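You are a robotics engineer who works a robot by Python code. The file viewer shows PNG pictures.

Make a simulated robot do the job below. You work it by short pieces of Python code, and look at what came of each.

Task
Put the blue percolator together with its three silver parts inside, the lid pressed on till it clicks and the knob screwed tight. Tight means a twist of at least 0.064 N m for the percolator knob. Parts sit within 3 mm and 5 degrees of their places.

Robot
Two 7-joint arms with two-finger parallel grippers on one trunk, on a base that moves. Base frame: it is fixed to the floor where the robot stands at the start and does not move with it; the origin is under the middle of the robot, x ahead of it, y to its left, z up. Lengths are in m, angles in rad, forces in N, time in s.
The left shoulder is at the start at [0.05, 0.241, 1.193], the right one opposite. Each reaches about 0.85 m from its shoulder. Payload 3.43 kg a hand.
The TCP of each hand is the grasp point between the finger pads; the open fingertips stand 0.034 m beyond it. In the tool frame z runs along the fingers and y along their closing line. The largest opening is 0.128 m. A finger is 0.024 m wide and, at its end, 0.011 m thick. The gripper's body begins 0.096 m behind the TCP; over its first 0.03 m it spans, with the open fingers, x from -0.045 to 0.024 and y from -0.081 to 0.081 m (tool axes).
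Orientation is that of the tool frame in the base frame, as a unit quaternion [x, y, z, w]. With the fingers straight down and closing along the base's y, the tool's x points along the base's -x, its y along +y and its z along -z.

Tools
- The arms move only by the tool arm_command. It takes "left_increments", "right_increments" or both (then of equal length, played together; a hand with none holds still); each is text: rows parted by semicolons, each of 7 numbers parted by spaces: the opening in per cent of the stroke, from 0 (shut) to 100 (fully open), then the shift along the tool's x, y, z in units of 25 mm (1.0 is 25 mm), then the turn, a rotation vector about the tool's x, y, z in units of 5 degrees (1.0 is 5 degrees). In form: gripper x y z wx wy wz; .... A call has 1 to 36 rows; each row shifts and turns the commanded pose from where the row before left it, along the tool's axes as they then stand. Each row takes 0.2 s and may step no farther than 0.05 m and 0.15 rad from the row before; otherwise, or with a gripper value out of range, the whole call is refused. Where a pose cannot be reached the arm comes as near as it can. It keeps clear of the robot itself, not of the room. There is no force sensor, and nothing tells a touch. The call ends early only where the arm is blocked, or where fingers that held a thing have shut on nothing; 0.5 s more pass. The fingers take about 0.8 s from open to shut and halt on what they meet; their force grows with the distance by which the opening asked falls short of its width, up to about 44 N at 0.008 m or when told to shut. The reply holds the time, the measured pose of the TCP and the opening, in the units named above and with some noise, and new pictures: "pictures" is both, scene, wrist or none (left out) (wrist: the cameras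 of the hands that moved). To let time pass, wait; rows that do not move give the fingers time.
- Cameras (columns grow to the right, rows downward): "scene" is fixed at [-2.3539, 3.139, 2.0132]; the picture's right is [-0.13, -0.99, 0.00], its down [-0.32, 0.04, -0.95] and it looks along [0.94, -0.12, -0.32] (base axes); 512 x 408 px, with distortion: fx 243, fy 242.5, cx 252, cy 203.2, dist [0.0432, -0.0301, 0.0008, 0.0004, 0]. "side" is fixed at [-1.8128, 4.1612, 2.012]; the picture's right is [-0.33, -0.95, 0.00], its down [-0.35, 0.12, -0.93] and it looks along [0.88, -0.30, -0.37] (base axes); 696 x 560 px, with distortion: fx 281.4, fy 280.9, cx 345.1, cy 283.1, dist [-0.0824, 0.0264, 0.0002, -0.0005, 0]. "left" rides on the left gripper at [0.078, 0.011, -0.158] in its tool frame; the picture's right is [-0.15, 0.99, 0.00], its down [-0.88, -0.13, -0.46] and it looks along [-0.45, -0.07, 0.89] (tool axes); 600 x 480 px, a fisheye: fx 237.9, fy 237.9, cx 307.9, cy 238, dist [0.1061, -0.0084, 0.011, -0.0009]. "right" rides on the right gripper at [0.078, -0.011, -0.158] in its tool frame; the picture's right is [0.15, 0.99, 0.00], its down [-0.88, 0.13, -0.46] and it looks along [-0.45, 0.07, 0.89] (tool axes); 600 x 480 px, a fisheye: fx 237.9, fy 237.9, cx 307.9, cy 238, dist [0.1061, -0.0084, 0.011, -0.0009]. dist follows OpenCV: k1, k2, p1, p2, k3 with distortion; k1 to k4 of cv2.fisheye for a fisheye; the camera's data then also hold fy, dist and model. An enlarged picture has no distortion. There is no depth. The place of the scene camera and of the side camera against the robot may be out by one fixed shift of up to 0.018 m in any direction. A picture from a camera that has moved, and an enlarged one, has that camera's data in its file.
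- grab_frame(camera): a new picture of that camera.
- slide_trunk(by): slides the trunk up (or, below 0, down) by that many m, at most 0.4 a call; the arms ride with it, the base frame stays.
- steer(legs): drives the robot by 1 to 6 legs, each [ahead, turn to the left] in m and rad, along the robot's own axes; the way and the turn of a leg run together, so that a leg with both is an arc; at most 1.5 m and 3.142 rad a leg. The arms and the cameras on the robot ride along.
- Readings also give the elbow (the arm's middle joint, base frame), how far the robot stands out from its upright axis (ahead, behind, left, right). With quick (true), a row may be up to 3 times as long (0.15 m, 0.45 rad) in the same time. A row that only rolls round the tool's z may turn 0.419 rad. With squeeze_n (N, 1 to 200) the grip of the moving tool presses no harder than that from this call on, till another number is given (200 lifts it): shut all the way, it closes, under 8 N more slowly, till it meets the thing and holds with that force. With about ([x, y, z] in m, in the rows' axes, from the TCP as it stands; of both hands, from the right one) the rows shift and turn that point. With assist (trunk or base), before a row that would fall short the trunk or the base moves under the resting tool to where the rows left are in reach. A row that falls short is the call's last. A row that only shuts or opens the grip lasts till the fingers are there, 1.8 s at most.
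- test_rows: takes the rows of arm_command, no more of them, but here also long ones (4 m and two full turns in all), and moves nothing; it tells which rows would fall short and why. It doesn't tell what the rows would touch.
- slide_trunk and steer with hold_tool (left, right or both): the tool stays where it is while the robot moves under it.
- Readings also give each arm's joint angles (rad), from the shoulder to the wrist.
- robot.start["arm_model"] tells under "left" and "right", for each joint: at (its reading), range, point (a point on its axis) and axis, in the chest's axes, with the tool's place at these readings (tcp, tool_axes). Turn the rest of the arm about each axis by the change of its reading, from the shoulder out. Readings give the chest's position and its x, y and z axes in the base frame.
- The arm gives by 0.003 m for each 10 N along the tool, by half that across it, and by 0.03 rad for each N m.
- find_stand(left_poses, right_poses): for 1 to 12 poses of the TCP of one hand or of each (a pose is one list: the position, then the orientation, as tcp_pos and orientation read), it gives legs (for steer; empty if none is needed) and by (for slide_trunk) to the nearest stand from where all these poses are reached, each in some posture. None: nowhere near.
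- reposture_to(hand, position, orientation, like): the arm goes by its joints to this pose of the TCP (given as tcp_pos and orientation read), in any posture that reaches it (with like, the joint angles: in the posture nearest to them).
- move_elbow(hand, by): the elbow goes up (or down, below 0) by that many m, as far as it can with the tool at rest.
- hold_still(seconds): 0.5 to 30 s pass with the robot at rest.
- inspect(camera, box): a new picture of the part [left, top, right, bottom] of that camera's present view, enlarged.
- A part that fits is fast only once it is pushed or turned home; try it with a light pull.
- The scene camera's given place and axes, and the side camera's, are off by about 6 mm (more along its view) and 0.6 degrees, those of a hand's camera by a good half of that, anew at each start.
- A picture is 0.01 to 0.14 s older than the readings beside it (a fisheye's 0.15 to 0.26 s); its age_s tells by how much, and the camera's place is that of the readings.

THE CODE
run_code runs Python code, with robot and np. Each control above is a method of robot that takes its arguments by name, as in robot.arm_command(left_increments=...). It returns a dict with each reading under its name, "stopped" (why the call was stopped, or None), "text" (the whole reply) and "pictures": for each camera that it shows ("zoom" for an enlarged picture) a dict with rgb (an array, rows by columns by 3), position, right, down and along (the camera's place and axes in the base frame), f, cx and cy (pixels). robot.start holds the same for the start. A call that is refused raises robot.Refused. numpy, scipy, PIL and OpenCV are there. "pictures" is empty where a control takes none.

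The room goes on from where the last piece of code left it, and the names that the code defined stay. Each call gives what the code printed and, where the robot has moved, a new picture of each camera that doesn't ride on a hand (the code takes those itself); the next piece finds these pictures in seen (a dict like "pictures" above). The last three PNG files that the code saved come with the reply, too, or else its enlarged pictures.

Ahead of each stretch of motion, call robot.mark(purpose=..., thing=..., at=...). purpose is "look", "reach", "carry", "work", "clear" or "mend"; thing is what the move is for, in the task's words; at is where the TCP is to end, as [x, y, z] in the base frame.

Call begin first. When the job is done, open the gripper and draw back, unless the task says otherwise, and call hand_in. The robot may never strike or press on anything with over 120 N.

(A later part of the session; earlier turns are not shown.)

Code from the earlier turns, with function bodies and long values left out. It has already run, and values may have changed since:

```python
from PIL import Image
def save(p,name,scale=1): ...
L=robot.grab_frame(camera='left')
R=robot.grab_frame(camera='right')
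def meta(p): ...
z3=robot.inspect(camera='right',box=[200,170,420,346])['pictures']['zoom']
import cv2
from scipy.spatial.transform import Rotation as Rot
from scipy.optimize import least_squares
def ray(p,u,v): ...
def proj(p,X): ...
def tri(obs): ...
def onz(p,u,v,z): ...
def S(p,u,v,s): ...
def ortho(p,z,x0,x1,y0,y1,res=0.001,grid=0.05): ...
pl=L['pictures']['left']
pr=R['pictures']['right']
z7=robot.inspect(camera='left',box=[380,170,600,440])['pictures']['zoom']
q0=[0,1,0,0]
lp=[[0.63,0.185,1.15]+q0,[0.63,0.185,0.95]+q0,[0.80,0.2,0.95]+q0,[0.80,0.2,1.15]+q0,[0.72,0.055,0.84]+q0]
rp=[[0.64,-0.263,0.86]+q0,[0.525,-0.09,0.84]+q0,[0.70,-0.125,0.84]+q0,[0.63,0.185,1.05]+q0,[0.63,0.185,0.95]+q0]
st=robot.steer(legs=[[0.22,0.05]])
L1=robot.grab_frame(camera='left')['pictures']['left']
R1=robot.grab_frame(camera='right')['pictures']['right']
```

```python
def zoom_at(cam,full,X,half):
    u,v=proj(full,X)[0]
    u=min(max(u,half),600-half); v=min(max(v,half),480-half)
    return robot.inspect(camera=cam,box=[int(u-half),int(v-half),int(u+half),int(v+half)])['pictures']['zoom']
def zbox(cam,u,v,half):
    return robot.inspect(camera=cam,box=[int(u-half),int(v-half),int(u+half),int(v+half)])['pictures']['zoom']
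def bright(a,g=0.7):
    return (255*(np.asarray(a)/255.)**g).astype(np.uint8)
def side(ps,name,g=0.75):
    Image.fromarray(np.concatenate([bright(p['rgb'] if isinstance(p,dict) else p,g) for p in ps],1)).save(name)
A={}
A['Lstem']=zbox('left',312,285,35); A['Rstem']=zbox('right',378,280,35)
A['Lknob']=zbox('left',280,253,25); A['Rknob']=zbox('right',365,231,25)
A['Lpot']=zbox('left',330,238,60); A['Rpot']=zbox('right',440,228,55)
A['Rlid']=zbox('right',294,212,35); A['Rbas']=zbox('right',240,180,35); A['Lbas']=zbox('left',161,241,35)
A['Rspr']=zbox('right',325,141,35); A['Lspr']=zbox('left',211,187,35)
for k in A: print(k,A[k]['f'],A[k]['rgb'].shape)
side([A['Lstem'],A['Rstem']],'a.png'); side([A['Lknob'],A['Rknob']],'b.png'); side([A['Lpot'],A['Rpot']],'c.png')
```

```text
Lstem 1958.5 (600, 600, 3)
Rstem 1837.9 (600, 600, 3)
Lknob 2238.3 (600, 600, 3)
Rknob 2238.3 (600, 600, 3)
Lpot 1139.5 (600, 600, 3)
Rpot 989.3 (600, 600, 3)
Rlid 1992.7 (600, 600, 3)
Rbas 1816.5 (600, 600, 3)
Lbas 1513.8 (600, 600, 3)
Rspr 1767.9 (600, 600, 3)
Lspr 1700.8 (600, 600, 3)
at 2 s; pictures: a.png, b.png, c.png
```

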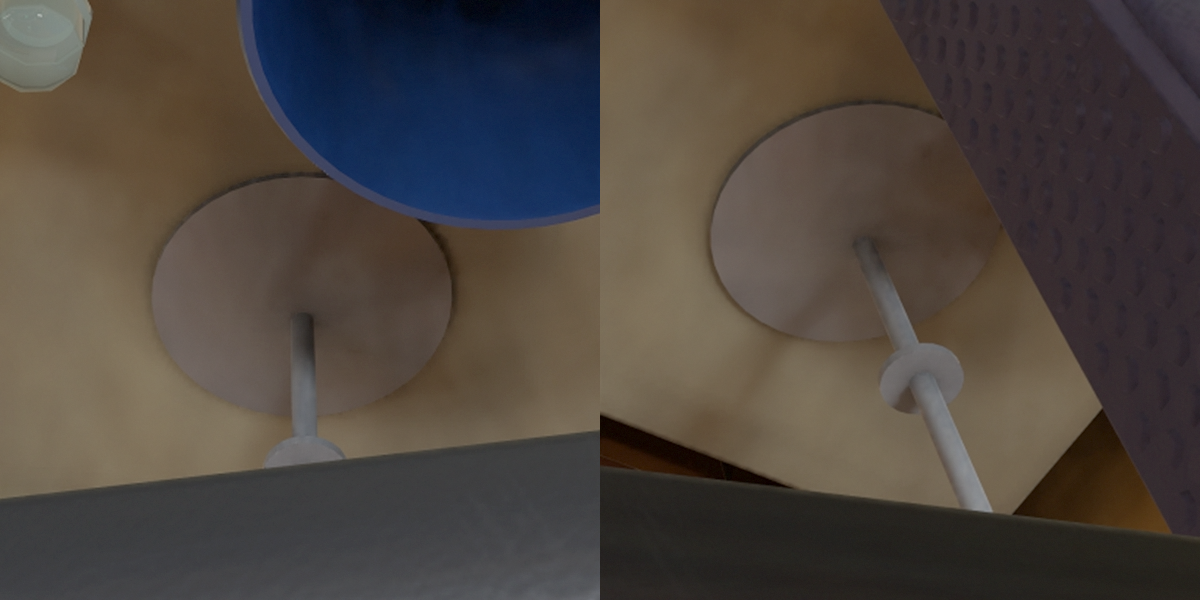

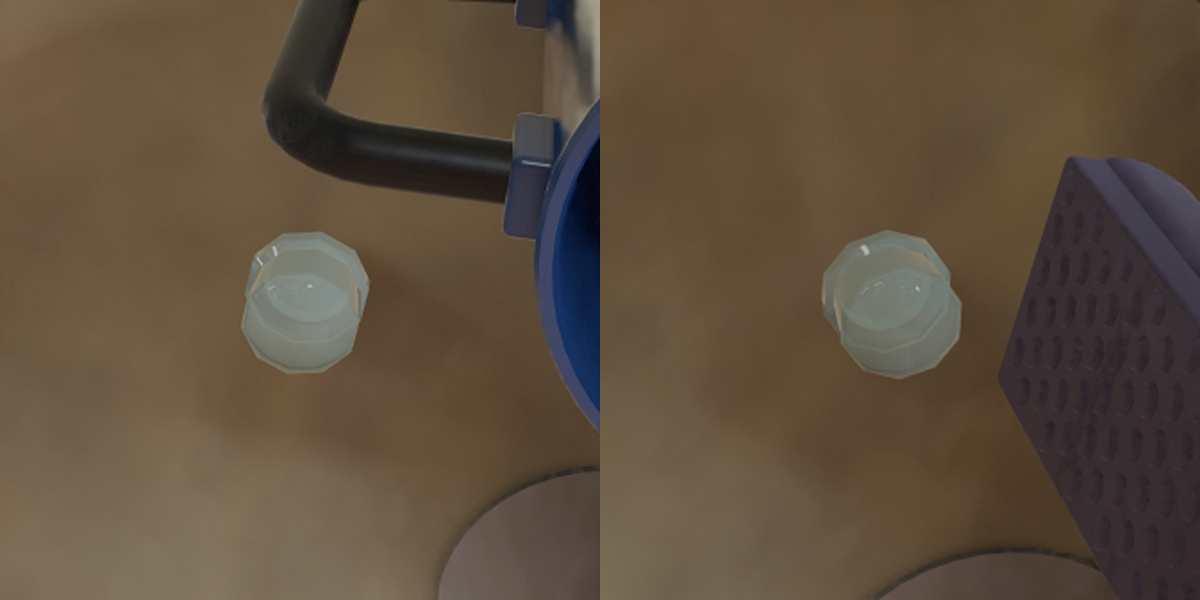

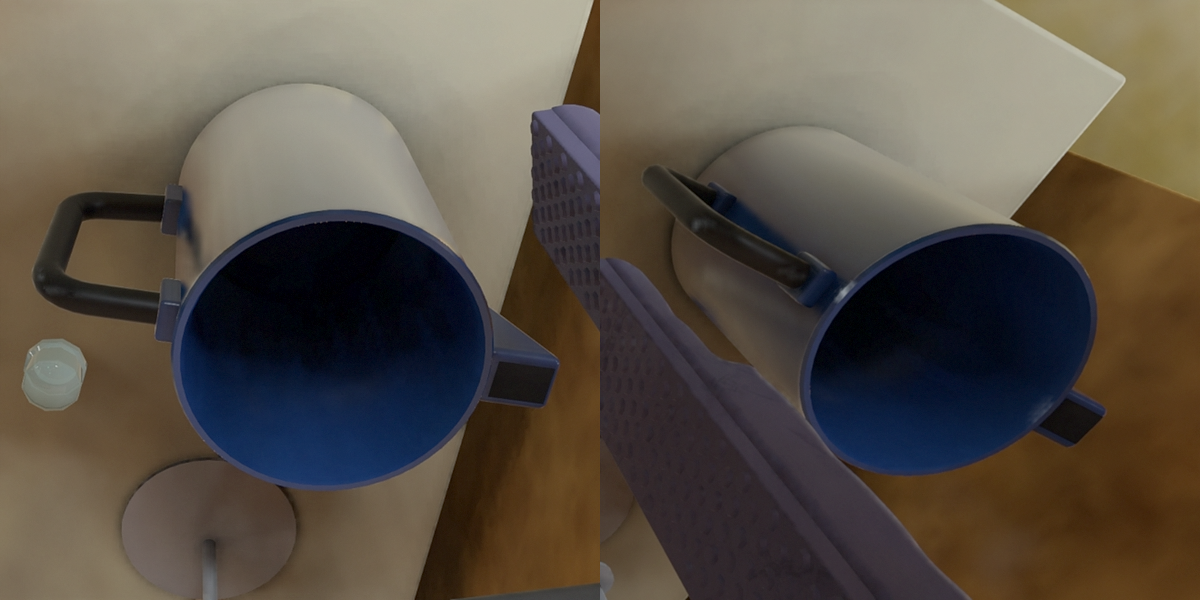

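```python
side([A['Lbas'],A['Rbas']],'a.png'); side([A['Lspr'],A['Rspr']],'b.png'); side([A['Rlid']],'c.png')
```

```text
at 2 s; pictures: a.png, b.png, c.png
```

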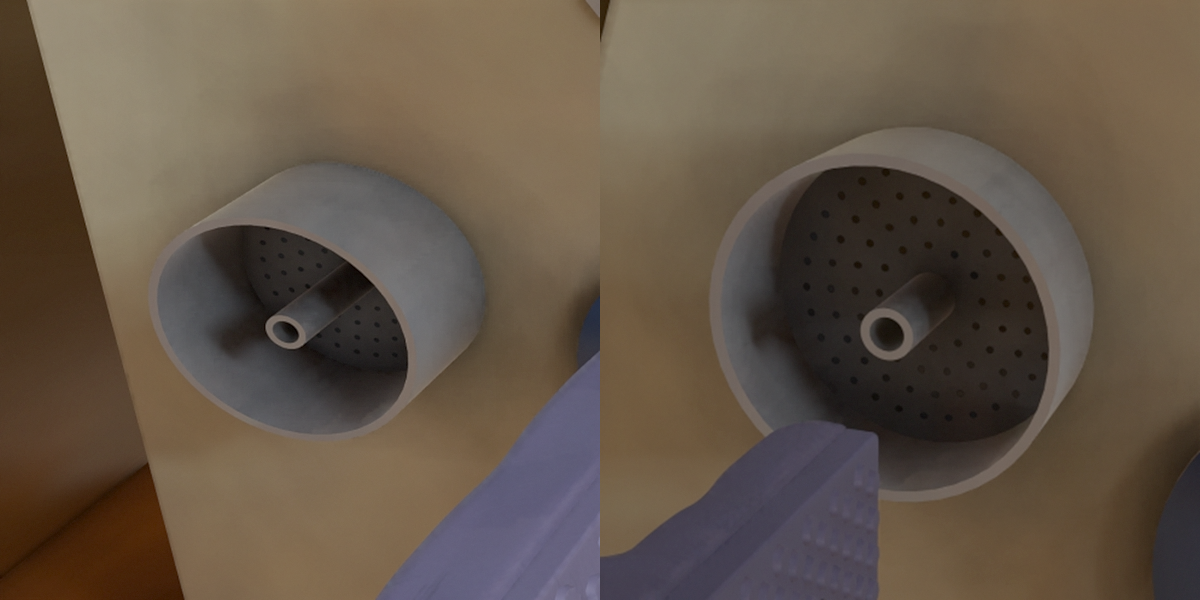

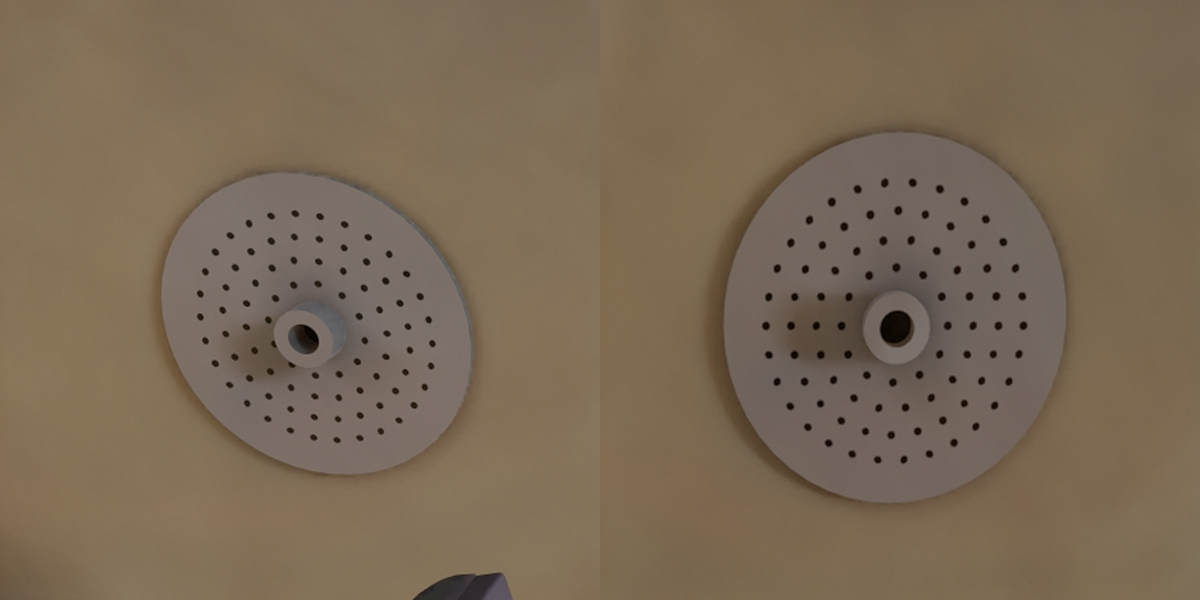

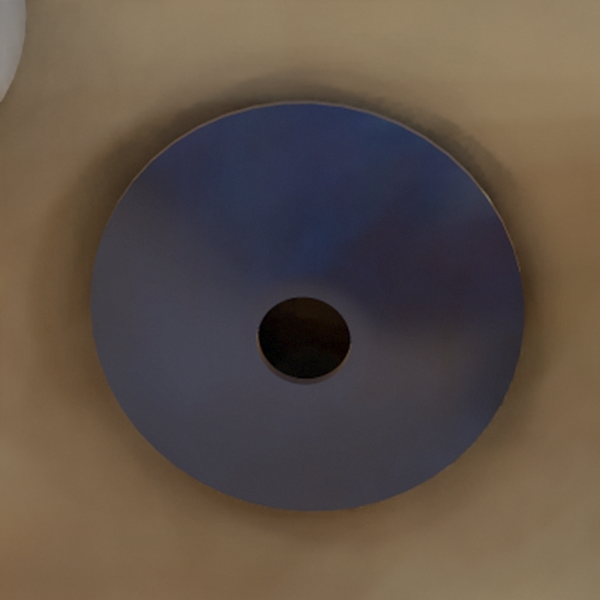

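```python
from scipy.ndimage import map_coordinates, gaussian_filter
def rays(p,uv):
    uv=np.asarray(uv,float)
    d=np.outer((uv[:,0]-p['cx'])/p['f'],p['right'])+np.outer((uv[:,1]-p['cy'])/p['f'],p['down'])+p['along']
    return np.array(p['position'],float),d
def fitc2(P):
    Aa=np.c_[2*P[:,0],2*P[:,1],np.ones(len(P))]; b=(P[:,:2]**2).sum(1)
    s=np.linalg.lstsq(Aa,b,rcond=None)[0]; return s[0],s[1],np.sqrt(s[2]+s[0]**2+s[1]**2)
def circ_on(p,uv,z):
    o,d=rays(p,uv); P=o+d*((z-o[2])/d[:,2])[:,None]; x,y,r=fitc2(P); return np.array([x,y,z,r])
def cpts(c,n=120,a=None):
    if a is None: a=np.linspace(0,2*np.pi,n,endpoint=False)
    return np.stack([c[0]+c[3]*np.cos(a),c[1]+c[3]*np.sin(a),np.full(len(a),c[2])],1)
def edges(p,c,w=4,n=120,mask=None,it=3,thr=1.0,sig=0.8):
    im=gaussian_filter(np.asarray(p['rgb'],float),(sig,sig,0)); H,W=im.shape[:2]
    for k in range(it):
        uv=proj(p,cpts(c,n)); t=np.roll(uv,-1,0)-np.roll(uv,1,0); nn=np.c_[t[:,1],-t[:,0]]; nn/=np.linalg.norm(nn,axis=1)[:,None]
        s=np.arange(-w,w+.01,0.25); out=[]
        for q,m in zip(uv,nn):
            if not(w+1<q[0]<W-w-2 and w+1<q[1]<H-w-2): continue
            if mask is not None and not mask(*q): continue
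            pts=q+s[:,None]*m
            pr_=np.stack([map_coordinates(im[...,ch],[pts[:,1]+.5*m[1],pts[:,0]+.5*m[0]],order=1)-map_coordinates(im[...,ch],[pts[:,1]-.5*m[1],pts[:,0]-.5*m[0]],order=1) for ch in range(3)],1)
            g=np.linalg.norm(pr_,axis=1); i=g.argmax()
            if g[i]>thr and 0<i<len(s)-1: out.append(pts[i])
        out=np.array(out)
        for j in range(3):
            c=circ_on(p,out,c[2]); o,d=rays(p,out); P=o+d*((c[2]-o[2])/d[:,2])[:,None]
            e=np.hypot(P[:,0]-c[0],P[:,1]-c[1])-c[3]; sd=1.48*np.median(abs(e))+1e-6
            out=out[abs(e)<2.5*sd]
        w=max(2,w*0.6)
    return out,c,sd
def efit(p,pts,z,**k):
    return edges(p,circ_on(p,pts,z),**k)
def draw(p,uvs=(),cs=(),g=0.75):
    im=np.ascontiguousarray(bright(p['rgb'],g))
    for uv in uvs:
        for q in uv: cv2.circle(im,(int(round(q[0])),int(round(q[1]))),0,(0,255,0),-1)
    for c in cs:
        for q in proj(p,cpts(c,90)): cv2.circle(im,(int(round(q[0])),int(round(q[1]))),0,(255,0,0),-1)
    return im
OBS=[]  # name, hand, view id, picture, edge points
def add(name,hand,view,p,pts,z,off=0,sc=1,**k):
    pts=(np.array(pts,float)-[off,0]+.5)/sc-.5
    uv,c,sd=efit(p,pts,z,**k); OBS.append((name,hand,view,p,uv)); print(name,view,c,len(uv),'sd %.2f mm'%(sd*1e3)); return uv
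add('potrim','left','L1',A['Lpot'],[(172,360),(335,210),(493,345),(325,490),(212,263),(440,448)],0.955,w=3)
add('potrim','right','R1',A['Rpot'],[(802,395),(985,224),(1098,315),(905,475),(850,282),(1020,437)],0.955,off=600,w=3)
add('potin','left','L1',A['Lpot'],[(181,360),(335,222),(485,345),(325,485)],0.955,w=3)
add('potin','right','R1',A['Rpot'],[(811,395),(985,235),(1091,315),(905,470)],0.955,off=600,w=3)
add('spr','left','L1',A['Lspr'],[(162,300),(285,173),(470,350),(345,474),(400,225)],0.803)
add('spr','right','R1',A['Rspr'],[(724,320),(897,132),(1066,315),(890,502)],0.803,off=600)
add('spr','right','R0',z3,[(435,370),(510,303),(585,370),(510,437)],0.803,sc=1.6,w=2.5)
add('hub','left','L1',A['Lspr'],[(274,335),(300,310),(333,342),(308,367)],0.816,w=3)
add('hub','right','R1',A['Rspr'],[(863,327),(897,291),(930,327),(897,364)],0.816,off=600,w=3)
add('hubin','left','L1',A['Lspr'],[(289,337),(302,324),(319,341),(306,354)],0.816,w=3)
add('hubin','right','R1',A['Rspr'],[(880,328),(897,310),(914,328),(897,347)],0.816,off=600,w=2)
add('basrim','left','L1',A['Lbas'],[(149,295),(245,218),(415,365),(325,440),(350,258)],0.85,w=3)
add('basrim','right','R1',A['Rbas'],[(710,300),(865,153),(1059,350),(915,501),(1000,213)],0.85,off=600,w=3,mask=lambda u,v: not(u<285 and v>420))
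add('tube','left','L1',A['Lbas'],[(266,328),(283,315),(305,335),(289,349)],0.85,w=2.5)
add('tube','right','R1',A['Rbas'],[(861,333),(886,308),(911,335),(887,360)],0.85,off=600,w=3)
add('tubein','left','L1',A['Lbas'],[(273,329),(284,321),(298,334),(288,343)],0.85,w=2.5)
add('tubein','right','R1',A['Rbas'],[(870,333),(886,317),(903,335),(887,351)],0.85,off=600,w=3)
add('lid','right','R1',A['Rlid'],[(90,300),(305,101),(525,315),(310,511)],0.81)
add('lid','right','R0',z3,[(335,580),(420,517),(507,585),(365,620),(487,628)],0.81,sc=1.6,w=2.5,mask=lambda u,v:v<382)
add('lidhole','right','R1',A['Rlid'],[(256,340),(303,297),(352,342),(304,384)],0.825,w=2.5)
add('lidhole','right','R0',z3,[(401,605),(419,591),(438,606),(420,620)],0.825,sc=1.6,w=2)
add('foot','left','L1',A['Lstem'],[(153,295),(290,177),(452,295),(270,413),(400,385)],0.803,mask=lambda u,v: not(u>320 and v<230))
add('foot','right','R1',A['Rstem'],[(712,235),(870,104),(840,341),(980,265),(760,143)],0.803,off=600,mask=lambda u,v: u<340 or v>240)
add('collar','right','R1',A['Rstem'],[(880,382),(925,343),(964,376),(905,412)],0.87,off=600,w=3)
```

```text
potrim L1 [0.6339 0.184  0.955  0.0615] 109 sd 0.20 mm
potrim R1 [0.6306 0.1953 0.955  0.0625] 115 sd 0.39 mm
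potin L1 [0.6349 0.1841 0.955  0.0581] 118 sd 0.08 mm
potin R1 [0.6311 0.1965 0.955  0.0588] 97 sd 0.15 mm
spr L1 [ 0.5294 -0.0929  0.803   0.0477] 111 sd 0.09 mm
spr R1 [ 0.525  -0.0904  0.803   0.0481] 118 sd 0.05 mm
spr R0 [ 0.5241 -0.0904  0.803   0.048 ] 120 sd 0.34 mm
hub L1 [ 0.5289 -0.092   0.816   0.0089] 117 sd 0.09 mm
hub R1 [ 0.5248 -0.0907  0.816   0.009 ] 96 sd 0.06 mm
hubin L1 [ 0.5289 -0.092   0.816   0.0047] 120 sd 0.06 mm
hubin R1 [ 0.5248 -0.0906  0.816   0.0047] 119 sd 0.06 mm
basrim L1 [ 0.6437 -0.2625  0.85    0.0466] 111 sd 0.12 mm
basrim R1 [ 0.6393 -0.262   0.85    0.0469] 93 sd 0.07 mm
tube L1 [ 0.6432 -0.2616  0.85    0.007 ] 115 sd 0.11 mm
tube R1 [ 0.639  -0.2617  0.85    0.007 ] 115 sd 0.05 mm
tubein L1 [ 0.6432 -0.2616  0.85    0.0046] 120 sd 0.10 mm
tubein R1 [ 0.639  -0.2617  0.85    0.0046] 119 sd 0.05 mm
lid R1 [ 0.7009 -0.1257  0.81    0.0616] 98 sd 0.12 mm
lid R0 [ 0.6986 -0.1261  0.81    0.0615] 67 sd 0.81 mm
lidhole R1 [ 0.7022 -0.1257  0.825   0.013 ] 91 sd 0.07 mm
lidhole R0 [ 0.7028 -0.1261  0.825   0.0127] 116 sd 0.39 mm
foot L1 [0.8334 0.1225 0.803  0.0508] 92 sd 0.12 mm
foot R1 [0.8321 0.1256 0.803  0.0512] 87 sd 0.12 mm
collar R1 [0.8431 0.1337 0.87   0.0144] 88 sd 0.41 mm
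at 2 s; pictures: none, as the robot has not moved
```

```python
def corr(p,e,ev=None):
    # e: 3 rot + 3 shift in camera axes
    Rc=np.stack([p['right'],p['down'],p['along']],1)
    U,_,Vt=np.linalg.svd(Rc); Rc=U@Vt
    ee=e if ev is None else e+ev
    R2=Rc@Rot.from_rotvec(ee[:3]).as_matrix()
    q=dict(p); q['position']=np.array(p['position'])+Rc@ee[3:]; q['right'],q['down'],q['along']=R2.T
    return q
CAL={'left':np.zeros(6),'right':np.zeros(6)}
C={}
Z0=dict(potrim=.955,potin=.955,spr=.803,hub=.816,hubin=.816,basrim=.85,tube=.85,tubein=.85,lid=.81,lidhole=.825,foot=.803,collar=.87)
GROUPS=[['potrim','potin'],['spr','hub','hubin'],['basrim','tube','tubein'],['lid','lidhole'],['foot','collar']]
PTS=[]  # name, hand, view, picture, uv
def BA(obs,pts=(),groups=GROUPS,extra=None,sv=(0.0007,0.0004),verbose=True,setcal=True):
    names=sorted({o[0] for o in obs}); views=sorted({o[2] for o in list(obs)+list(pts)}); pn=sorted({o[0] for o in pts})
    x0=[CAL['left'],CAL['right'],np.zeros(6*len(views))]
    for n in names:
        o=[o for o in obs if o[0]==n][0]; x0.append(C[n] if n in C else circ_on(o[3],o[4],Z0[n]))
    for n in pn: x0.append(tri([(o[3],*o[4]) for o in pts if o[0]==n])[0])
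    x0=np.concatenate(x0); k0=12+6*len(views); k1=k0+4*len(names)
    def un(x): return {'left':x[:6],'right':x[6:12]},{v:x[12+6*i:18+6*i] for i,v in enumerate(views)},{**{n:x[k0+4*i:k0+4*i+4] for i,n in enumerate(names)},**{n:x[k1+3*i:k1+3*i+3] for i,n in enumerate(pn)}}
    def res(x,rep=False):
        cal,ev,cs=un(x); r=[]
        for h in cal: r+= [cal[h][:3]/0.004,cal[h][3:]/0.0025]
        for v in ev: r+=[ev[v][:3]/sv[0],ev[v][3:]/sv[1]]
        for n,h,v,p,uv in obs:
            uv=uv[::3]
            q=corr(p,cal[h],ev[v]); c=cs[n]; o,d=rays(q,uv); t=(c[2]-o[2])/d[:,2]; P=o+d*t[:,None]
            e=(np.hypot(P[:,0]-c[0],P[:,1]-c[1])-c[3]); s=np.hypot(0.25*t.mean()/p['f'],0.00005)
            r.append(e/s/np.sqrt(len(e)/5))
            if rep: print('  ',n,v,'rms %.2f mm'%(1e3*np.sqrt((e**2).mean())),end=';')
        for n,h,v,p,uv in pts:
            e=proj(corr(p,cal[h],ev[v]),cs[n])[0]-uv; r.append(e/1.0)
            if rep: print('  ',n,v,e,end=';')
        for g in groups:
            g=[n for n in g if n in cs]
            for n in g[1:]: r.append((cs[n][:2]-cs[g[0]][:2])/0.0001)
        if extra: r.append(np.atleast_1d(extra(cal,cs)))
        return np.concatenate(r)
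    s=least_squares(res,x0,x_scale=0.001,method='lm')
    cal,ev,cs=un(s.x); sd=np.sqrt(np.diag(np.linalg.inv(s.jac.T@s.jac))); scal,_,scs=un(sd)
    if verbose:
        print('cost',s.cost)
        if verbose>1: res(s.x,True); print()
        for h in cal: print(h,cal[h],'+-',scal[h])
        for n in cs: print(n,cs[n],'+-',scs[n])
    if setcal: CAL.update(cal); C.update(cs)
    return cal,ev,cs
_=BA(OBS,verbose=2)
```

```text
cost 115.8527591806692
   potrim L1 rms 0.17 mm;   potrim R1 rms 0.27 mm;   potin L1 rms 0.09 mm;   potin R1 rms 0.12 mm;   spr L1 rms 0.08 mm;   spr R1 rms 0.05 mm;   spr R0 rms 0.32 mm;   hub L1 rms 0.08 mm;   hub R1 rms 0.05 mm;   hubin L1 rms 0.05 mm;   hubin R1 rms 0.07 mm;   basrim L1 rms 0.12 mm;   basrim R1 rms 0.06 mm;   tube L1 rms 0.09 mm;   tube R1 rms 0.06 mm;   tubein L1 rms 0.08 mm;   tubein R1 rms 0.05 mm;   lid R1 rms 0.10 mm;   lid R0 rms 0.71 mm;   lidhole R1 rms 0.08 mm;   lidhole R0 rms 0.54 mm;   foot L1 rms 0.13 mm;   foot R1 rms 0.12 mm;   collar R1 rms 0.31 mm;
left [ 0.0037 -0.0036  0.002   0.0019 -0.0011 -0.0024] +- [0.0012 0.0015 0.0021 0.0018 0.0018 0.0018]
right [ 0.0031 -0.0048 -0.0035 -0.0022  0.0007  0.0022] +- [0.0011 0.0013 0.0021 0.0019 0.0018 0.0018]
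basrim [ 0.6415 -0.2679  0.8451  0.0473] +- [0.0021 0.0022 0.0026 0.0002]
collar [0.8342 0.1216 0.8791 0.014 ] +- [0.0024 0.0021 0.0025 0.0001]
foot [0.8343 0.1216 0.7967 0.0513] +- [0.0024 0.0021 0.0027 0.0002]
hub [ 0.526  -0.0954  0.8091  0.0091] +- [0.0019 0.0019 0.0026 0.    ]
hubin [ 0.526  -0.0954  0.8091  0.0047] +- [0.0019 0.0019 0.0026 0.    ]
lid [ 0.7038 -0.1307  0.8026  0.0622] +- [0.0022 0.0021 0.0029 0.0003]
lidhole [ 0.7036 -0.1307  0.8217  0.013 ] +- [0.0022 0.0021 0.0028 0.0001]
potin [0.6287 0.1842 0.9605 0.0572] +- [0.002  0.0019 0.0023 0.0002]
potrim [0.6286 0.1842 0.959  0.061 ] +- [0.002  0.0019 0.0023 0.0002]
spr [ 0.526  -0.0954  0.7979  0.0483] +- [0.0019 0.0019 0.0027 0.0002]
tube [ 0.6415 -0.2679  0.8441  0.0071] +- [0.0021 0.0022 0.0026 0.    ]
tubein [ 0.6415 -0.2678  0.8441  0.0046] +- [0.0021 0.0022 0.0026 0.    ]
at 2 s; pictures: none, as the robot has not moved
```

```python
def pose(st,h): return np.array(st[h+'_tcp_pos']),Rot.from_quat(st[h+'_orientation']).as_matrix()
print(repr(st['left_orientation']),repr(st['left_tcp_pos']),st['left_joint angles'])
def camR(p):
    Rc=np.stack([p['right'],p['down'],p['along']],1);U,_,Vt=np.linalg.svd(Rc);return U@Vt
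for h,ps in [('left',[(robot.start,pl),(st,L1)]),('right',[(robot.start,pr),(st,R1)])]:
    for s_,p in ps:
        t,Rt=pose(s_,h); print(h,Rt.T@(p['position']-t),(Rt.T@camR(p)).T.ravel())
ims={}
for h,full in [('left',L1),('right',R1)]:
    t,Rt=pose(st,h); w=st[h+'_grip_width']; row=[]
    for sg in (-1,1):
        X=[t+Rt@np.array([sx*0.012,sg*w/2,zz]) for sx in(-1,1) for zz in (0.034,0.014,-0.006)]
        p=zoom_at(h,full,t+Rt@np.array([0,sg*w/2,0.025]),30); A[h+'fin%d'%sg]=p
        im=np.ascontiguousarray(bright(p['rgb'],0.6))
        for q in proj(p,X): cv2.circle(im,(int(q[0]),int(q[1])),3,(255,0,0),1)
        for q in proj(corr(p,CAL[h]),X): cv2.circle(im,(int(q[0]),int(q[1])),3,(0,255,0),1)
        row.append(im)
    Image.fromarray(np.concatenate(row,1)).save(h+'f.png')
```

```text
[-0.027, 1.0, 0.0, -0.001] [0.491, 0.1431, 1.1732] [2.033, 0.632, -1.248, 2.108, -0.918, 1.848, -1.508]
left [ 0.0767  0.0111 -0.1579] [-0.1475  0.9891 -0.0019 -0.8796 -0.1321 -0.457  -0.4522 -0.0657  0.8895]
left [ 0.079   0.011  -0.1583] [-0.1469  0.9892  0.0003 -0.8797 -0.1305 -0.4573 -0.4523 -0.0675  0.8893]
right [ 0.0764 -0.011  -0.1595] [ 0.1489  0.9889  0.0003 -0.8809  0.1328 -0.4543 -0.4493  0.0674  0.8908]
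right [ 0.0778 -0.0117 -0.1594] [ 0.1469  0.9891  0.002  -0.88    0.1316 -0.4564 -0.4517  0.0653  0.8898]
at 2 s; pictures: leftf.png, rightf.png
```

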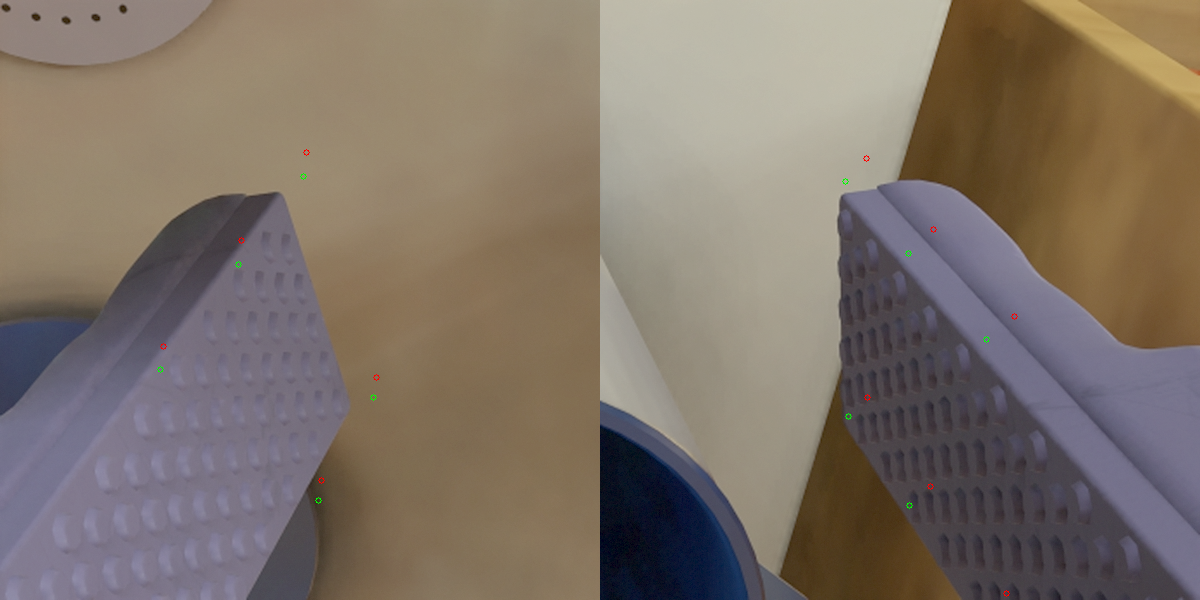

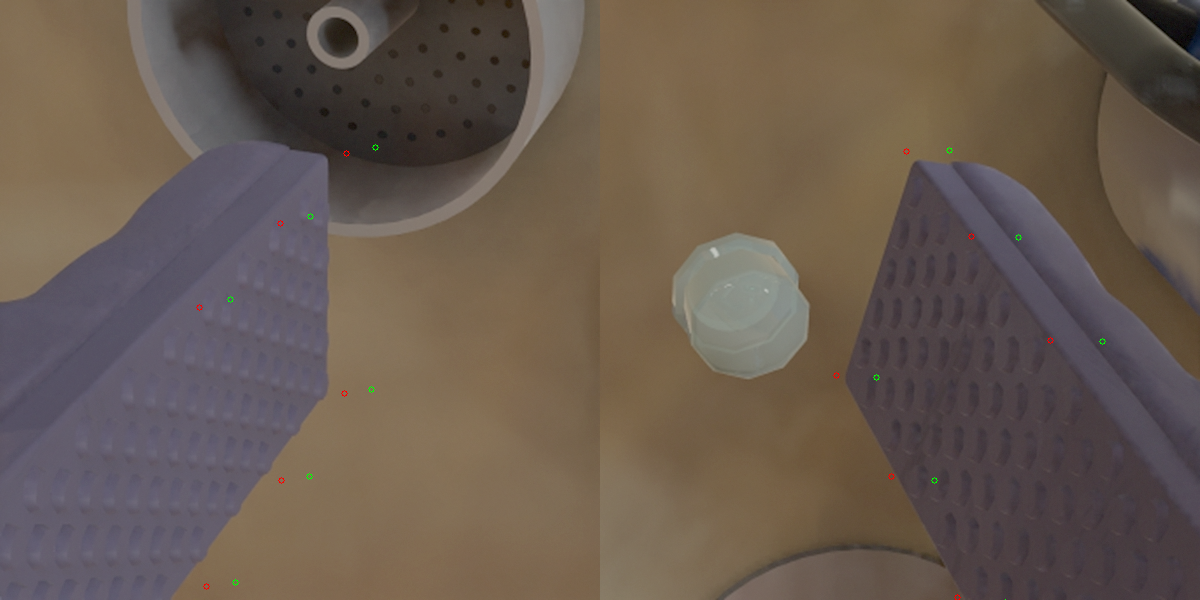

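```python
for k in A: print(k,A[k]['position'],A[k]['along'])
SS=[]
for i in range(3):
    s_=robot.hold_still(seconds=0.5); pL=robot.grab_frame(camera='left')['pictures']['left']; pR=robot.grab_frame(camera='right')['pictures']['right']
    SS.append(s_)
    print(s_['left_tcp_pos'],s_['left_orientation'],pL['position'],pL['along'],s_['left_joint angles'],s_['left_grip_width'])
    print('   ',s_['right_tcp_pos'],s_['right_orientation'],pR['position'],pR['along'],s_['chest position'],s_['robot x, y, heading'],s_['right_grip_width'])
```

```text
Lstem [0.4118 0.1498 1.3317] [ 0.4535 -0.043  -0.8903]
Rstem [ 0.4933 -0.1355  1.3409] [ 0.4457  0.0913 -0.8905]
Lknob [0.4118 0.1498 1.3317] [ 0.4535 -0.043  -0.8903]
Rknob [ 0.4933 -0.1355  1.3409] [ 0.4457  0.0913 -0.8905]
Lpot [0.4118 0.1498 1.3317] [ 0.4535 -0.043  -0.8903]
Rpot [ 0.4933 -0.1355  1.3409] [ 0.4457  0.0913 -0.8905]
Rlid [ 0.4933 -0.1355  1.3409] [ 0.4457  0.0913 -0.8905]
Rbas [ 0.4933 -0.1355  1.3409] [ 0.4457  0.0913 -0.8905]
Lbas [0.4118 0.1498 1.3317] [ 0.4535 -0.043  -0.8903]
Rspr [ 0.4933 -0.1355  1.3409] [ 0.4457  0.0913 -0.8905]
Lspr [0.4118 0.1498 1.3317] [ 0.4535 -0.043  -0.8903]
leftfin-1 [0.4118 0.1498 1.3317] [ 0.4535 -0.043  -0.8903]
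leftfin1 [0.4118 0.1498 1.3317] [ 0.4535 -0.043  -0.8903]
rightfin-1 [ 0.4933 -0.1355  1.3409] [ 0.4457  0.0913 -0.8905]
rightfin1 [ 0.4933 -0.1355  1.3409] [ 0.4457  0.0913 -0.8905]
[0.4911, 0.1431, 1.1734] [-0.027, 1.0, 0.0, -0.001] [0.4117 0.1499 1.3319] [ 0.454 -0.043 -0.89 ] [2.033, 0.632, -1.248, 2.108, -0.918, 1.848, -1.508] 0.1277
    [0.57, -0.1194, 1.1817] [-0.027, 1.0, 0.001, 0.0] [ 0.4933 -0.1355  1.3411] [ 0.4461  0.0913 -0.8903] [0.2187, 0.0052, 1.1931] [0.2223, 0.0046, 0.053] 0.1281
[0.4911, 0.1431, 1.1734] [-0.027, 1.0, 0.0, -0.001] [0.4118 0.1499 1.3319] [ 0.4539 -0.0431 -0.89  ] [2.033, 0.632, -1.248, 2.108, -0.918, 1.848, -1.508] 0.1277
    [0.57, -0.1194, 1.1817] [-0.027, 1.0, 0.001, 0.0] [ 0.4933 -0.1356  1.3411] [ 0.4461  0.0913 -0.8903] [0.2187, 0.0051, 1.1931] [0.2223, 0.0046, 0.053] 0.1281
[0.4911, 0.1432, 1.1734] [-0.027, 1.0, 0.0, -0.001] [0.4118 0.1499 1.3318] [ 0.4539 -0.043  -0.89  ] [2.033, 0.634, -1.248, 2.108, -0.918, 1.848, -1.508] 0.1277
    [0.57, -0.1194, 1.1817] [-0.027, 1.0, 0.001, 0.0] [ 0.4933 -0.1355  1.3411] [ 0.4461  0.0913 -0.8903] [0.2187, 0.0051, 1.1931] [0.2223, 0.0046, 0.053] 0.1281
at 4 s; pictures: scene, side
```

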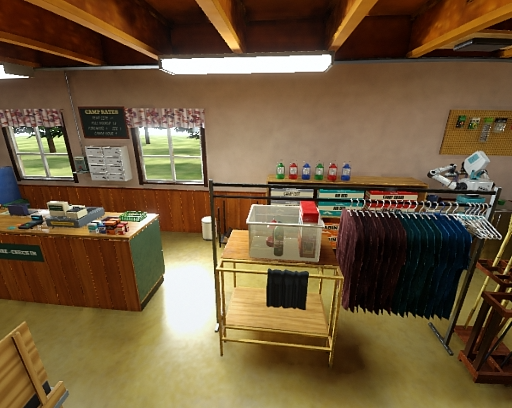

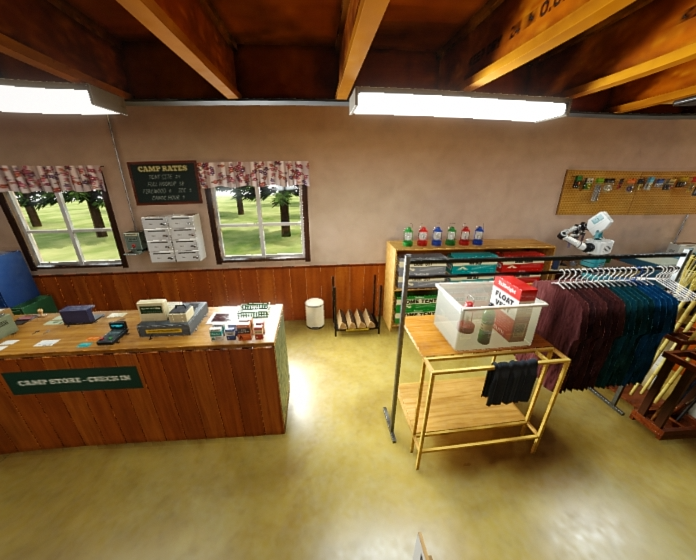

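```python
FC=[('left',-1,1,(281,191)),('left',-1,-1,(349,409)),('left',1,1,(240,194)),('left',1,-1,(243,422)),
    ('right',-1,1,(328,154)),('right',-1,-1,(328,394)),('right',1,1,(315,160)),('right',1,-1,(245,380))]
def crop(p,u,v,h=30,s=5,g=0.6,mark=True):
    im=cv2.getRectSubPix(bright(p['rgb'],g),(2*h+1,2*h+1),(float(u),float(v)))
    im=cv2.resize(im,None,fx=s,fy=s,interpolation=cv2.INTER_CUBIC)
    if mark: cv2.circle(im,(im.shape[1]//2,im.shape[0]//2),2,(255,0,0),-1)
    return im
cs_=[crop(A[h+'fin%d'%sg],*uv) for h,sg,sx,uv in FC]
Image.fromarray(np.concatenate([np.concatenate(cs_[:4],1),np.concatenate(cs_[4:],1)],0)).save('a.png')
```

```text
at 4 s; pictures: a.png
```

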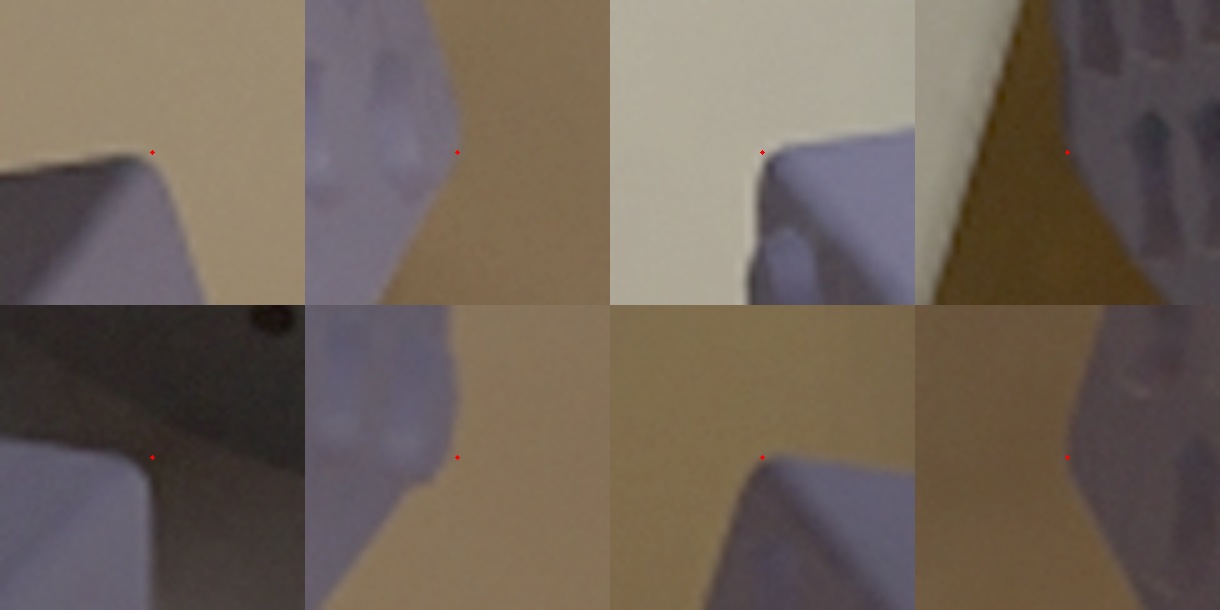

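```python
FC=[('left',-1,1,(281,191)),('left',-1,-1,(351,405)),('left',1,1,(240,194)),('left',1,-1,(243,423)),
    ('right',-1,1,(328,154)),('right',-1,-1,(328,391)),('right',1,1,(314,160)),('right',1,-1,(244,380))]
def nomcam(h):
    s=1 if h=='left' else -1; a=0.148*s; b=0.4735
    rad=np.array([np.cos(a),np.sin(a),0]); ez=np.array([0,0,1.])
    return dict(position=np.array([0.0777,0.0114*s,-0.1584]),right=np.array([-np.sin(a),np.cos(a),0]),down=-np.cos(b)*rad-np.sin(b)*ez,along=-np.sin(b)*rad+np.cos(b)*ez)
def intool(p,h,cal=None):
    q=dict(p); q.update(nomcam(h)); return corr(q,(cal or CAL)[h])
FG={}
def fing_extra(cal,cs):
    Aa=[];b=[]
    for h,sg,sx,uv in FC:
        o,d=ray(intool(A[h+'fin%d'%sg],h,cal),*uv); M=np.eye(3)-np.outer(d,d)
        Aa.append(M@np.diag([sx,sg,1.])/0.0002); b.append(M@o/0.0002)
    W=np.diag([1/0.0005,1/0.0007,1/0.0015]); Aa.append(W); b.append(W@[0.012,0.0643,0.034])
    Aa=np.vstack(Aa);b=np.concatenate(b); s=np.linalg.lstsq(Aa,b,rcond=None)[0]; FG['g']=s
    return Aa@s-b
OBS=[o for o in OBS if not(o[2]=='R0' and o[0] in('lid','lidhole'))]
_=BA(OBS,extra=fing_extra,sv=(0.001,0.0005)); print(FG)
def toolfromcam(p,h):
    n=nomcam(h); Rt=camR(p)@camR(n).T; return p['position']-Rt@n['position'],Rt
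AM=robot.start['arm_model']
def FK(h,q,st=None):
    m=AM[h]; Rm=np.eye(3); tm=np.zeros(3); js=[]
    for i in range(7):
        a=np.array(m['axis'][i]);a=a/np.linalg.norm(a); pt=np.array(m['point'][i]); js.append(Rm@pt+tm)
        Ri=Rot.from_rotvec(a*(q[i]-m['at'][i])).as_matrix()
        tm=tm+Rm@(pt-Ri@pt); Rm=Rm@Ri
    t=Rm@np.array(m['tcp'])+tm; Rt=Rm@np.array(m['tool_axes']).T; js=np.array(js)
    if st is not None:
        Rc=np.array(st['chest axes']).T; c=np.array(st['chest position']); return Rc@t+c,Rc@Rt,js@Rc.T+c
    return t,Rt,js
RD=np.diag([-1.,1,-1])
def Ryaw(deg): return Rot.from_euler('z',deg,degrees=True).as_matrix()@RD
def ang(Rt): return Rot.from_matrix(Rt@RD.T).as_euler('zyx',degrees=True)
st=SS[-1]
for h,p in (('left',pL),('right',pR)):
    for nm,(t,Rt) in (('read',pose(st,h)),('cam',toolfromcam(p,h)),('fk',FK(h,st[h+'_joint angles'],st)[:2]),('model',FK(h,AM[h]['at'],st)[:2])): print(h,nm,t,ang(Rt))
```

```text
cost 86.17630609408458
left [ 0.003  -0.0029  0.0009  0.0024 -0.0029 -0.0023] +- [0.0013 0.0014 0.0011 0.0003 0.0004 0.0013]
right [ 0.0014 -0.0045 -0.0041  0.0008  0.0003  0.0019] +- [0.0011 0.0012 0.0011 0.0003 0.0002 0.0012]
basrim [ 0.6398 -0.2639  0.8482  0.0469] +- [0.0008 0.0007 0.0017 0.0001]
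collar [0.8307 0.1232 0.8822 0.0139] +- [0.0011 0.0007 0.0016 0.0001]
foot [0.8307 0.1231 0.8005 0.0509] +- [0.0011 0.0007 0.0018 0.0001]
hub [ 0.5249 -0.0928  0.8124  0.009 ] +- [0.0007 0.0005 0.0016 0.    ]
hubin [ 0.5249 -0.0928  0.8124  0.0047] +- [0.0007 0.0004 0.0016 0.    ]
lid [ 0.4939 -0.1345  1.3388  0.    ] +- [0.001  0.0004 0.0026 0.0003]
lidhole [ 0.4939 -0.1345  1.3388  0.    ] +- [0.001  0.0004 0.0018 0.0002]
potin [0.6264 0.185  0.9629 0.0568] +- [0.0007 0.0006 0.0014 0.0001]
potrim [0.6263 0.185  0.9614 0.0606] +- [0.0007 0.0006 0.0014 0.0001]
spr [ 0.5249 -0.0928  0.8013  0.048 ] +- [0.0007 0.0005 0.0017 0.0001]
tube [ 0.6398 -0.2639  0.8472  0.007 ] +- [0.0008 0.0007 0.0017 0.    ]
tubein [ 0.6398 -0.2639  0.8472  0.0046] +- [0.0008 0.0007 0.0017 0.    ]
{'g': array([0.0117, 0.0644, 0.0337])}
left read [0.4911 0.1432 1.1734] [ 3.0932  0.1145 -0.0031]
left cam [0.49   0.1427 1.1734] [ 3.1261  0.005  -0.0317]
left fk [0.4904 0.1433 1.1733] [ 3.1136  0.1276 -0.0944]
left model [0.4906 0.1431 1.1735] [ 3.0553  0.0593 -0.072 ]
right read [ 0.57   -0.1194  1.1817] [3.0932 0.0031 0.1145]
right cam [ 0.5702 -0.1199  1.1826] [3.0533 0.0444 0.0124]
right fk [ 0.5697 -0.1198  1.1812] [3.1297 0.0046 0.0423]
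right model [ 0.5698 -0.1198  1.1813] [3.0667 0.0317 0.0557]
at 4 s; pictures: none, as the robot has not moved
```

```python
from scipy.spatial.transform import Slerp
from scipy.ndimage import gaussian_filter1d
C.pop('lid');C.pop('lidhole')
CMD={'left':[np.array([0.4906,0.1431,1.1734]),Ryaw(3.07),100.],'right':[np.array([0.5699,-0.1197,1.1816]),Ryaw(3.07),100.]}
def path(h,wps,v=0.03,w=0.10,n=None,blend=0.015,start=None):
    # wps: list of (pos, R or None, grip or None); returns list of (pos,R,grip)
    c=start or CMD[h]; P=[np.array(c[0],float)];Rs=[c[1]];G=[c[2]]
    for p_,R_,g_ in wps:
        P.append(P[-1] if p_ is None else np.array(p_,float)); Rs.append(Rs[-1] if R_ is None else R_); G.append(G[-1] if g_ is None else g_)
    P=np.array(P); RR=Rot.from_matrix(Rs)
    d=np.maximum(np.linalg.norm(np.diff(P,axis=0),axis=1),(RR[1:]*RR[:-1].inv()).magnitude()*v/w)+1e-7
    s=np.r_[0,np.cumsum(d)]; ss=np.linspace(0,s[-1],600); ss[-1]=s[-1]
    Q=Slerp(s,RR)(ss).as_quat()
    for i in range(1,len(Q)):
        if Q[i]@Q[i-1]<0: Q[i]*=-1
    D=np.c_[np.stack([np.interp(ss,s,P[:,k]) for k in range(3)],1),Q,np.interp(ss,s,G)]
    if len(wps)>1 and blend:
        E=np.vstack([2*D[0]-D[:0:-1],D,2*D[-1]-D[-2::-1]]); D=gaussian_filter1d(E,min(blend/(ss[1]),100),axis=0)[599:1199]
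    if n is None: n=max(2,int(np.ceil(s[-1]/v))+2)
    sp=np.minimum(np.minimum(np.arange(1,n+1),np.arange(n,0,-1)),3.); u=np.cumsum(sp)/sp.sum()*s[-1]
    O=np.stack([np.interp(u,ss,D[:,k]) for k in range(8)],1)
    return [(o[:3],Rot.from_quat(o[3:7]).as_matrix(),float(np.clip(o[7],0,100))) for o in O]
def rows(h,ps,start=None):
    t,Rt,_=start or CMD[h]; out=[]
    for p_,R_,g_ in ps:
        dt=Rt.T@(p_-t)/0.025; dw=np.degrees(Rot.from_matrix(Rt.T@R_).as_rotvec())/5
        out.append('%.2f '%g_+' '.join('%.5f'%x for x in np.r_[dt,dw])); t,Rt=p_,R_
    return '; '.join(out)
LOG=[]
def go(left=None,right=None,test=False,**kw):
    global st
    ps={k:list(v) for k,v in (('left',left),('right',right)) if v is not None}
    n=max(len(v) for v in ps.values())
    for k in ps: ps[k]+= [ps[k][-1]]*(n-len(ps[k]))
    a={k+'_increments':rows(k,v) for k,v in ps.items()}
    if test: print(robot.test_rows(**a)['text']); return
    st=robot.arm_command(**a,**kw)
    for k in ps: CMD[k]=list(ps[k][-1])
    LOG.append((st,{k:list(CMD[k]) for k in CMD}))
    if st['stopped']: print('STOPPED',st['text'])
    for k in ps:
        t,Rt=pose(st,k); tf,Rf,_=FK(k,st[k+'_joint angles'],st)
        print('t',st['t'],k,'cmd',CMD[k][0],'read-cmd mm',np.round(1e3*(t-CMD[k][0]),1),'fk-cmd',np.round(1e3*(tf-CMD[k][0]),1),'ang',np.round(ang(Rt),2),'w',st[k+'_grip_width'],'\n    elbow',st[k+'_elbow'],'q',st[k+'_joint angles'],'chest',st['chest position'])
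    return st
go(left=path('left',[([0.70,0.13,1.12],None,60),([0.826,0.123,1.04],Ryaw(0),30),([0.831,0.123,0.96],None,None),([0.80,0.13,1.15],None,None),([0.626,0.185,1.16],None,None)],v=0.04),test=True)
```

```text
every row is in reach
at 4 s; pictures: scene, side
```

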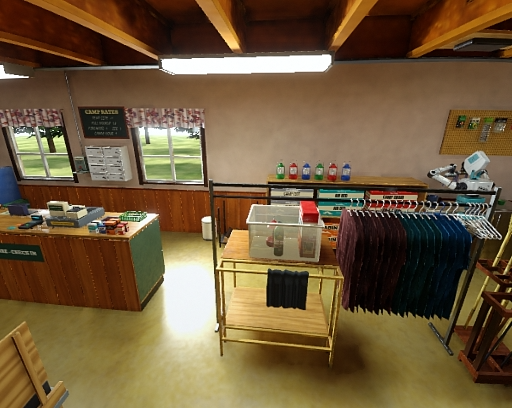

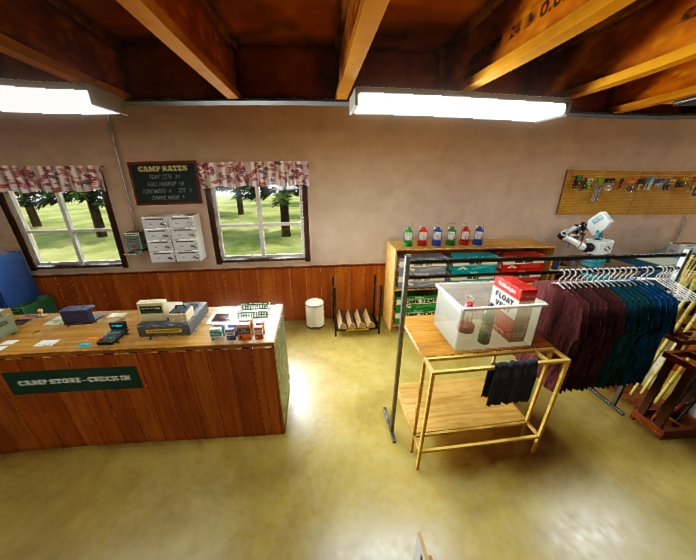

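```python
robot.mark(purpose='reach',thing='percolator stem (silver part)',at=[0.831,0.123,0.96])
go(left=path('left',[([0.74,0.127,1.13],None,55),([0.828,0.123,1.045],Ryaw(0),35)],v=0.04,blend=0.04))
L2=robot.grab_frame(camera='left')['pictures']['left']; R2=robot.grab_frame(camera='right')['pictures']['right']
save(L2,'l.png',1.6); save(R2,'r.png',1.6)
```

```text
t 6.7 left cmd [0.828 0.123 1.045] read-cmd mm [-0.1 -0.4  0.2] fk-cmd [-1.4 -0.3 -0.2] ang [ 0.11 -0.11 -0.23] w 0.0439 
    elbow [0.5603, 0.2598, 1.2493] q [1.752, 0.059, -1.658, 0.661, -1.396, 1.662, -2.59] chest [0.2187, 0.0048, 1.1944]
at 7 s; pictures: scene, side, l.png, r.png
```

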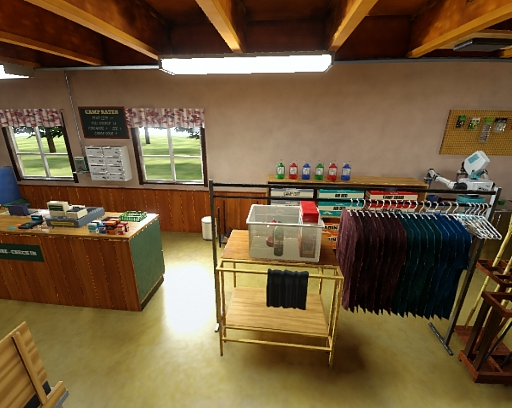

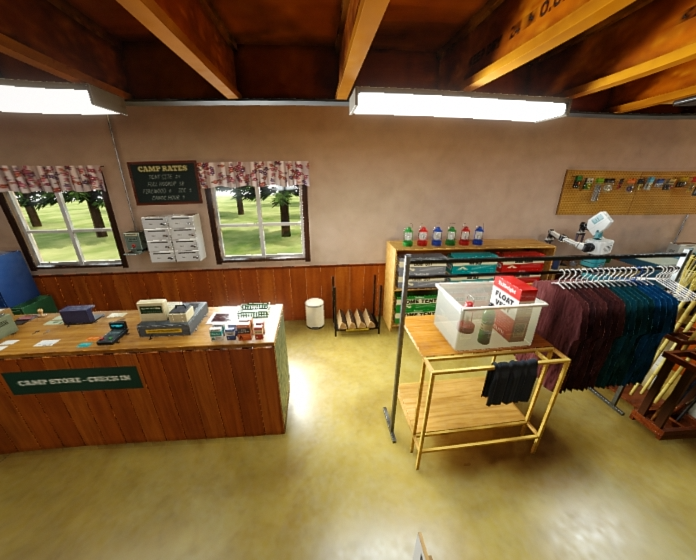

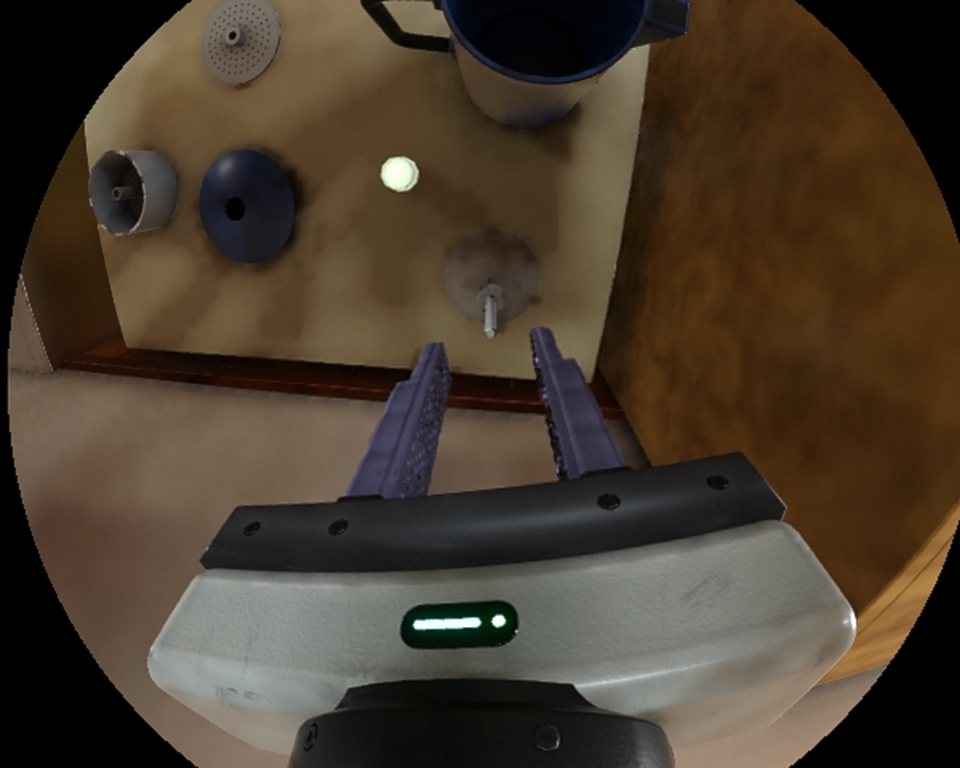

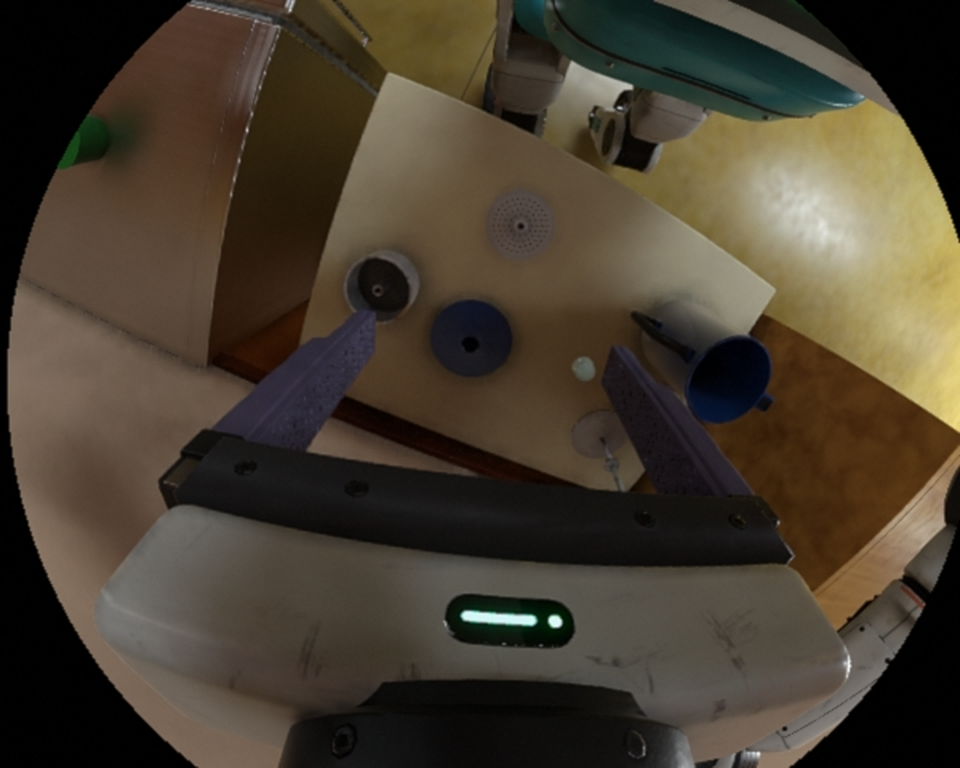

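```python
A['L2stem']=zbox('left',307,178,40); A['L2knob']=zbox('left',250,108,22); A['L2lid']=zbox('left',155,128,42); A['L2pot']=zbox('left',340,62,62); A['L2spr']=zbox('left',151,32,32); A['L2bas']=zbox('left',83,120,34)
side([A['L2stem'],A['L2knob']],'a.png'); side([A['L2lid'],bright(A['L2pot']['rgb'],0.6)],'b.png'); side([A['L2spr'],A['L2bas']],'c.png')
```

```text
at 7 s; pictures: a.png, b.png, c.png
```

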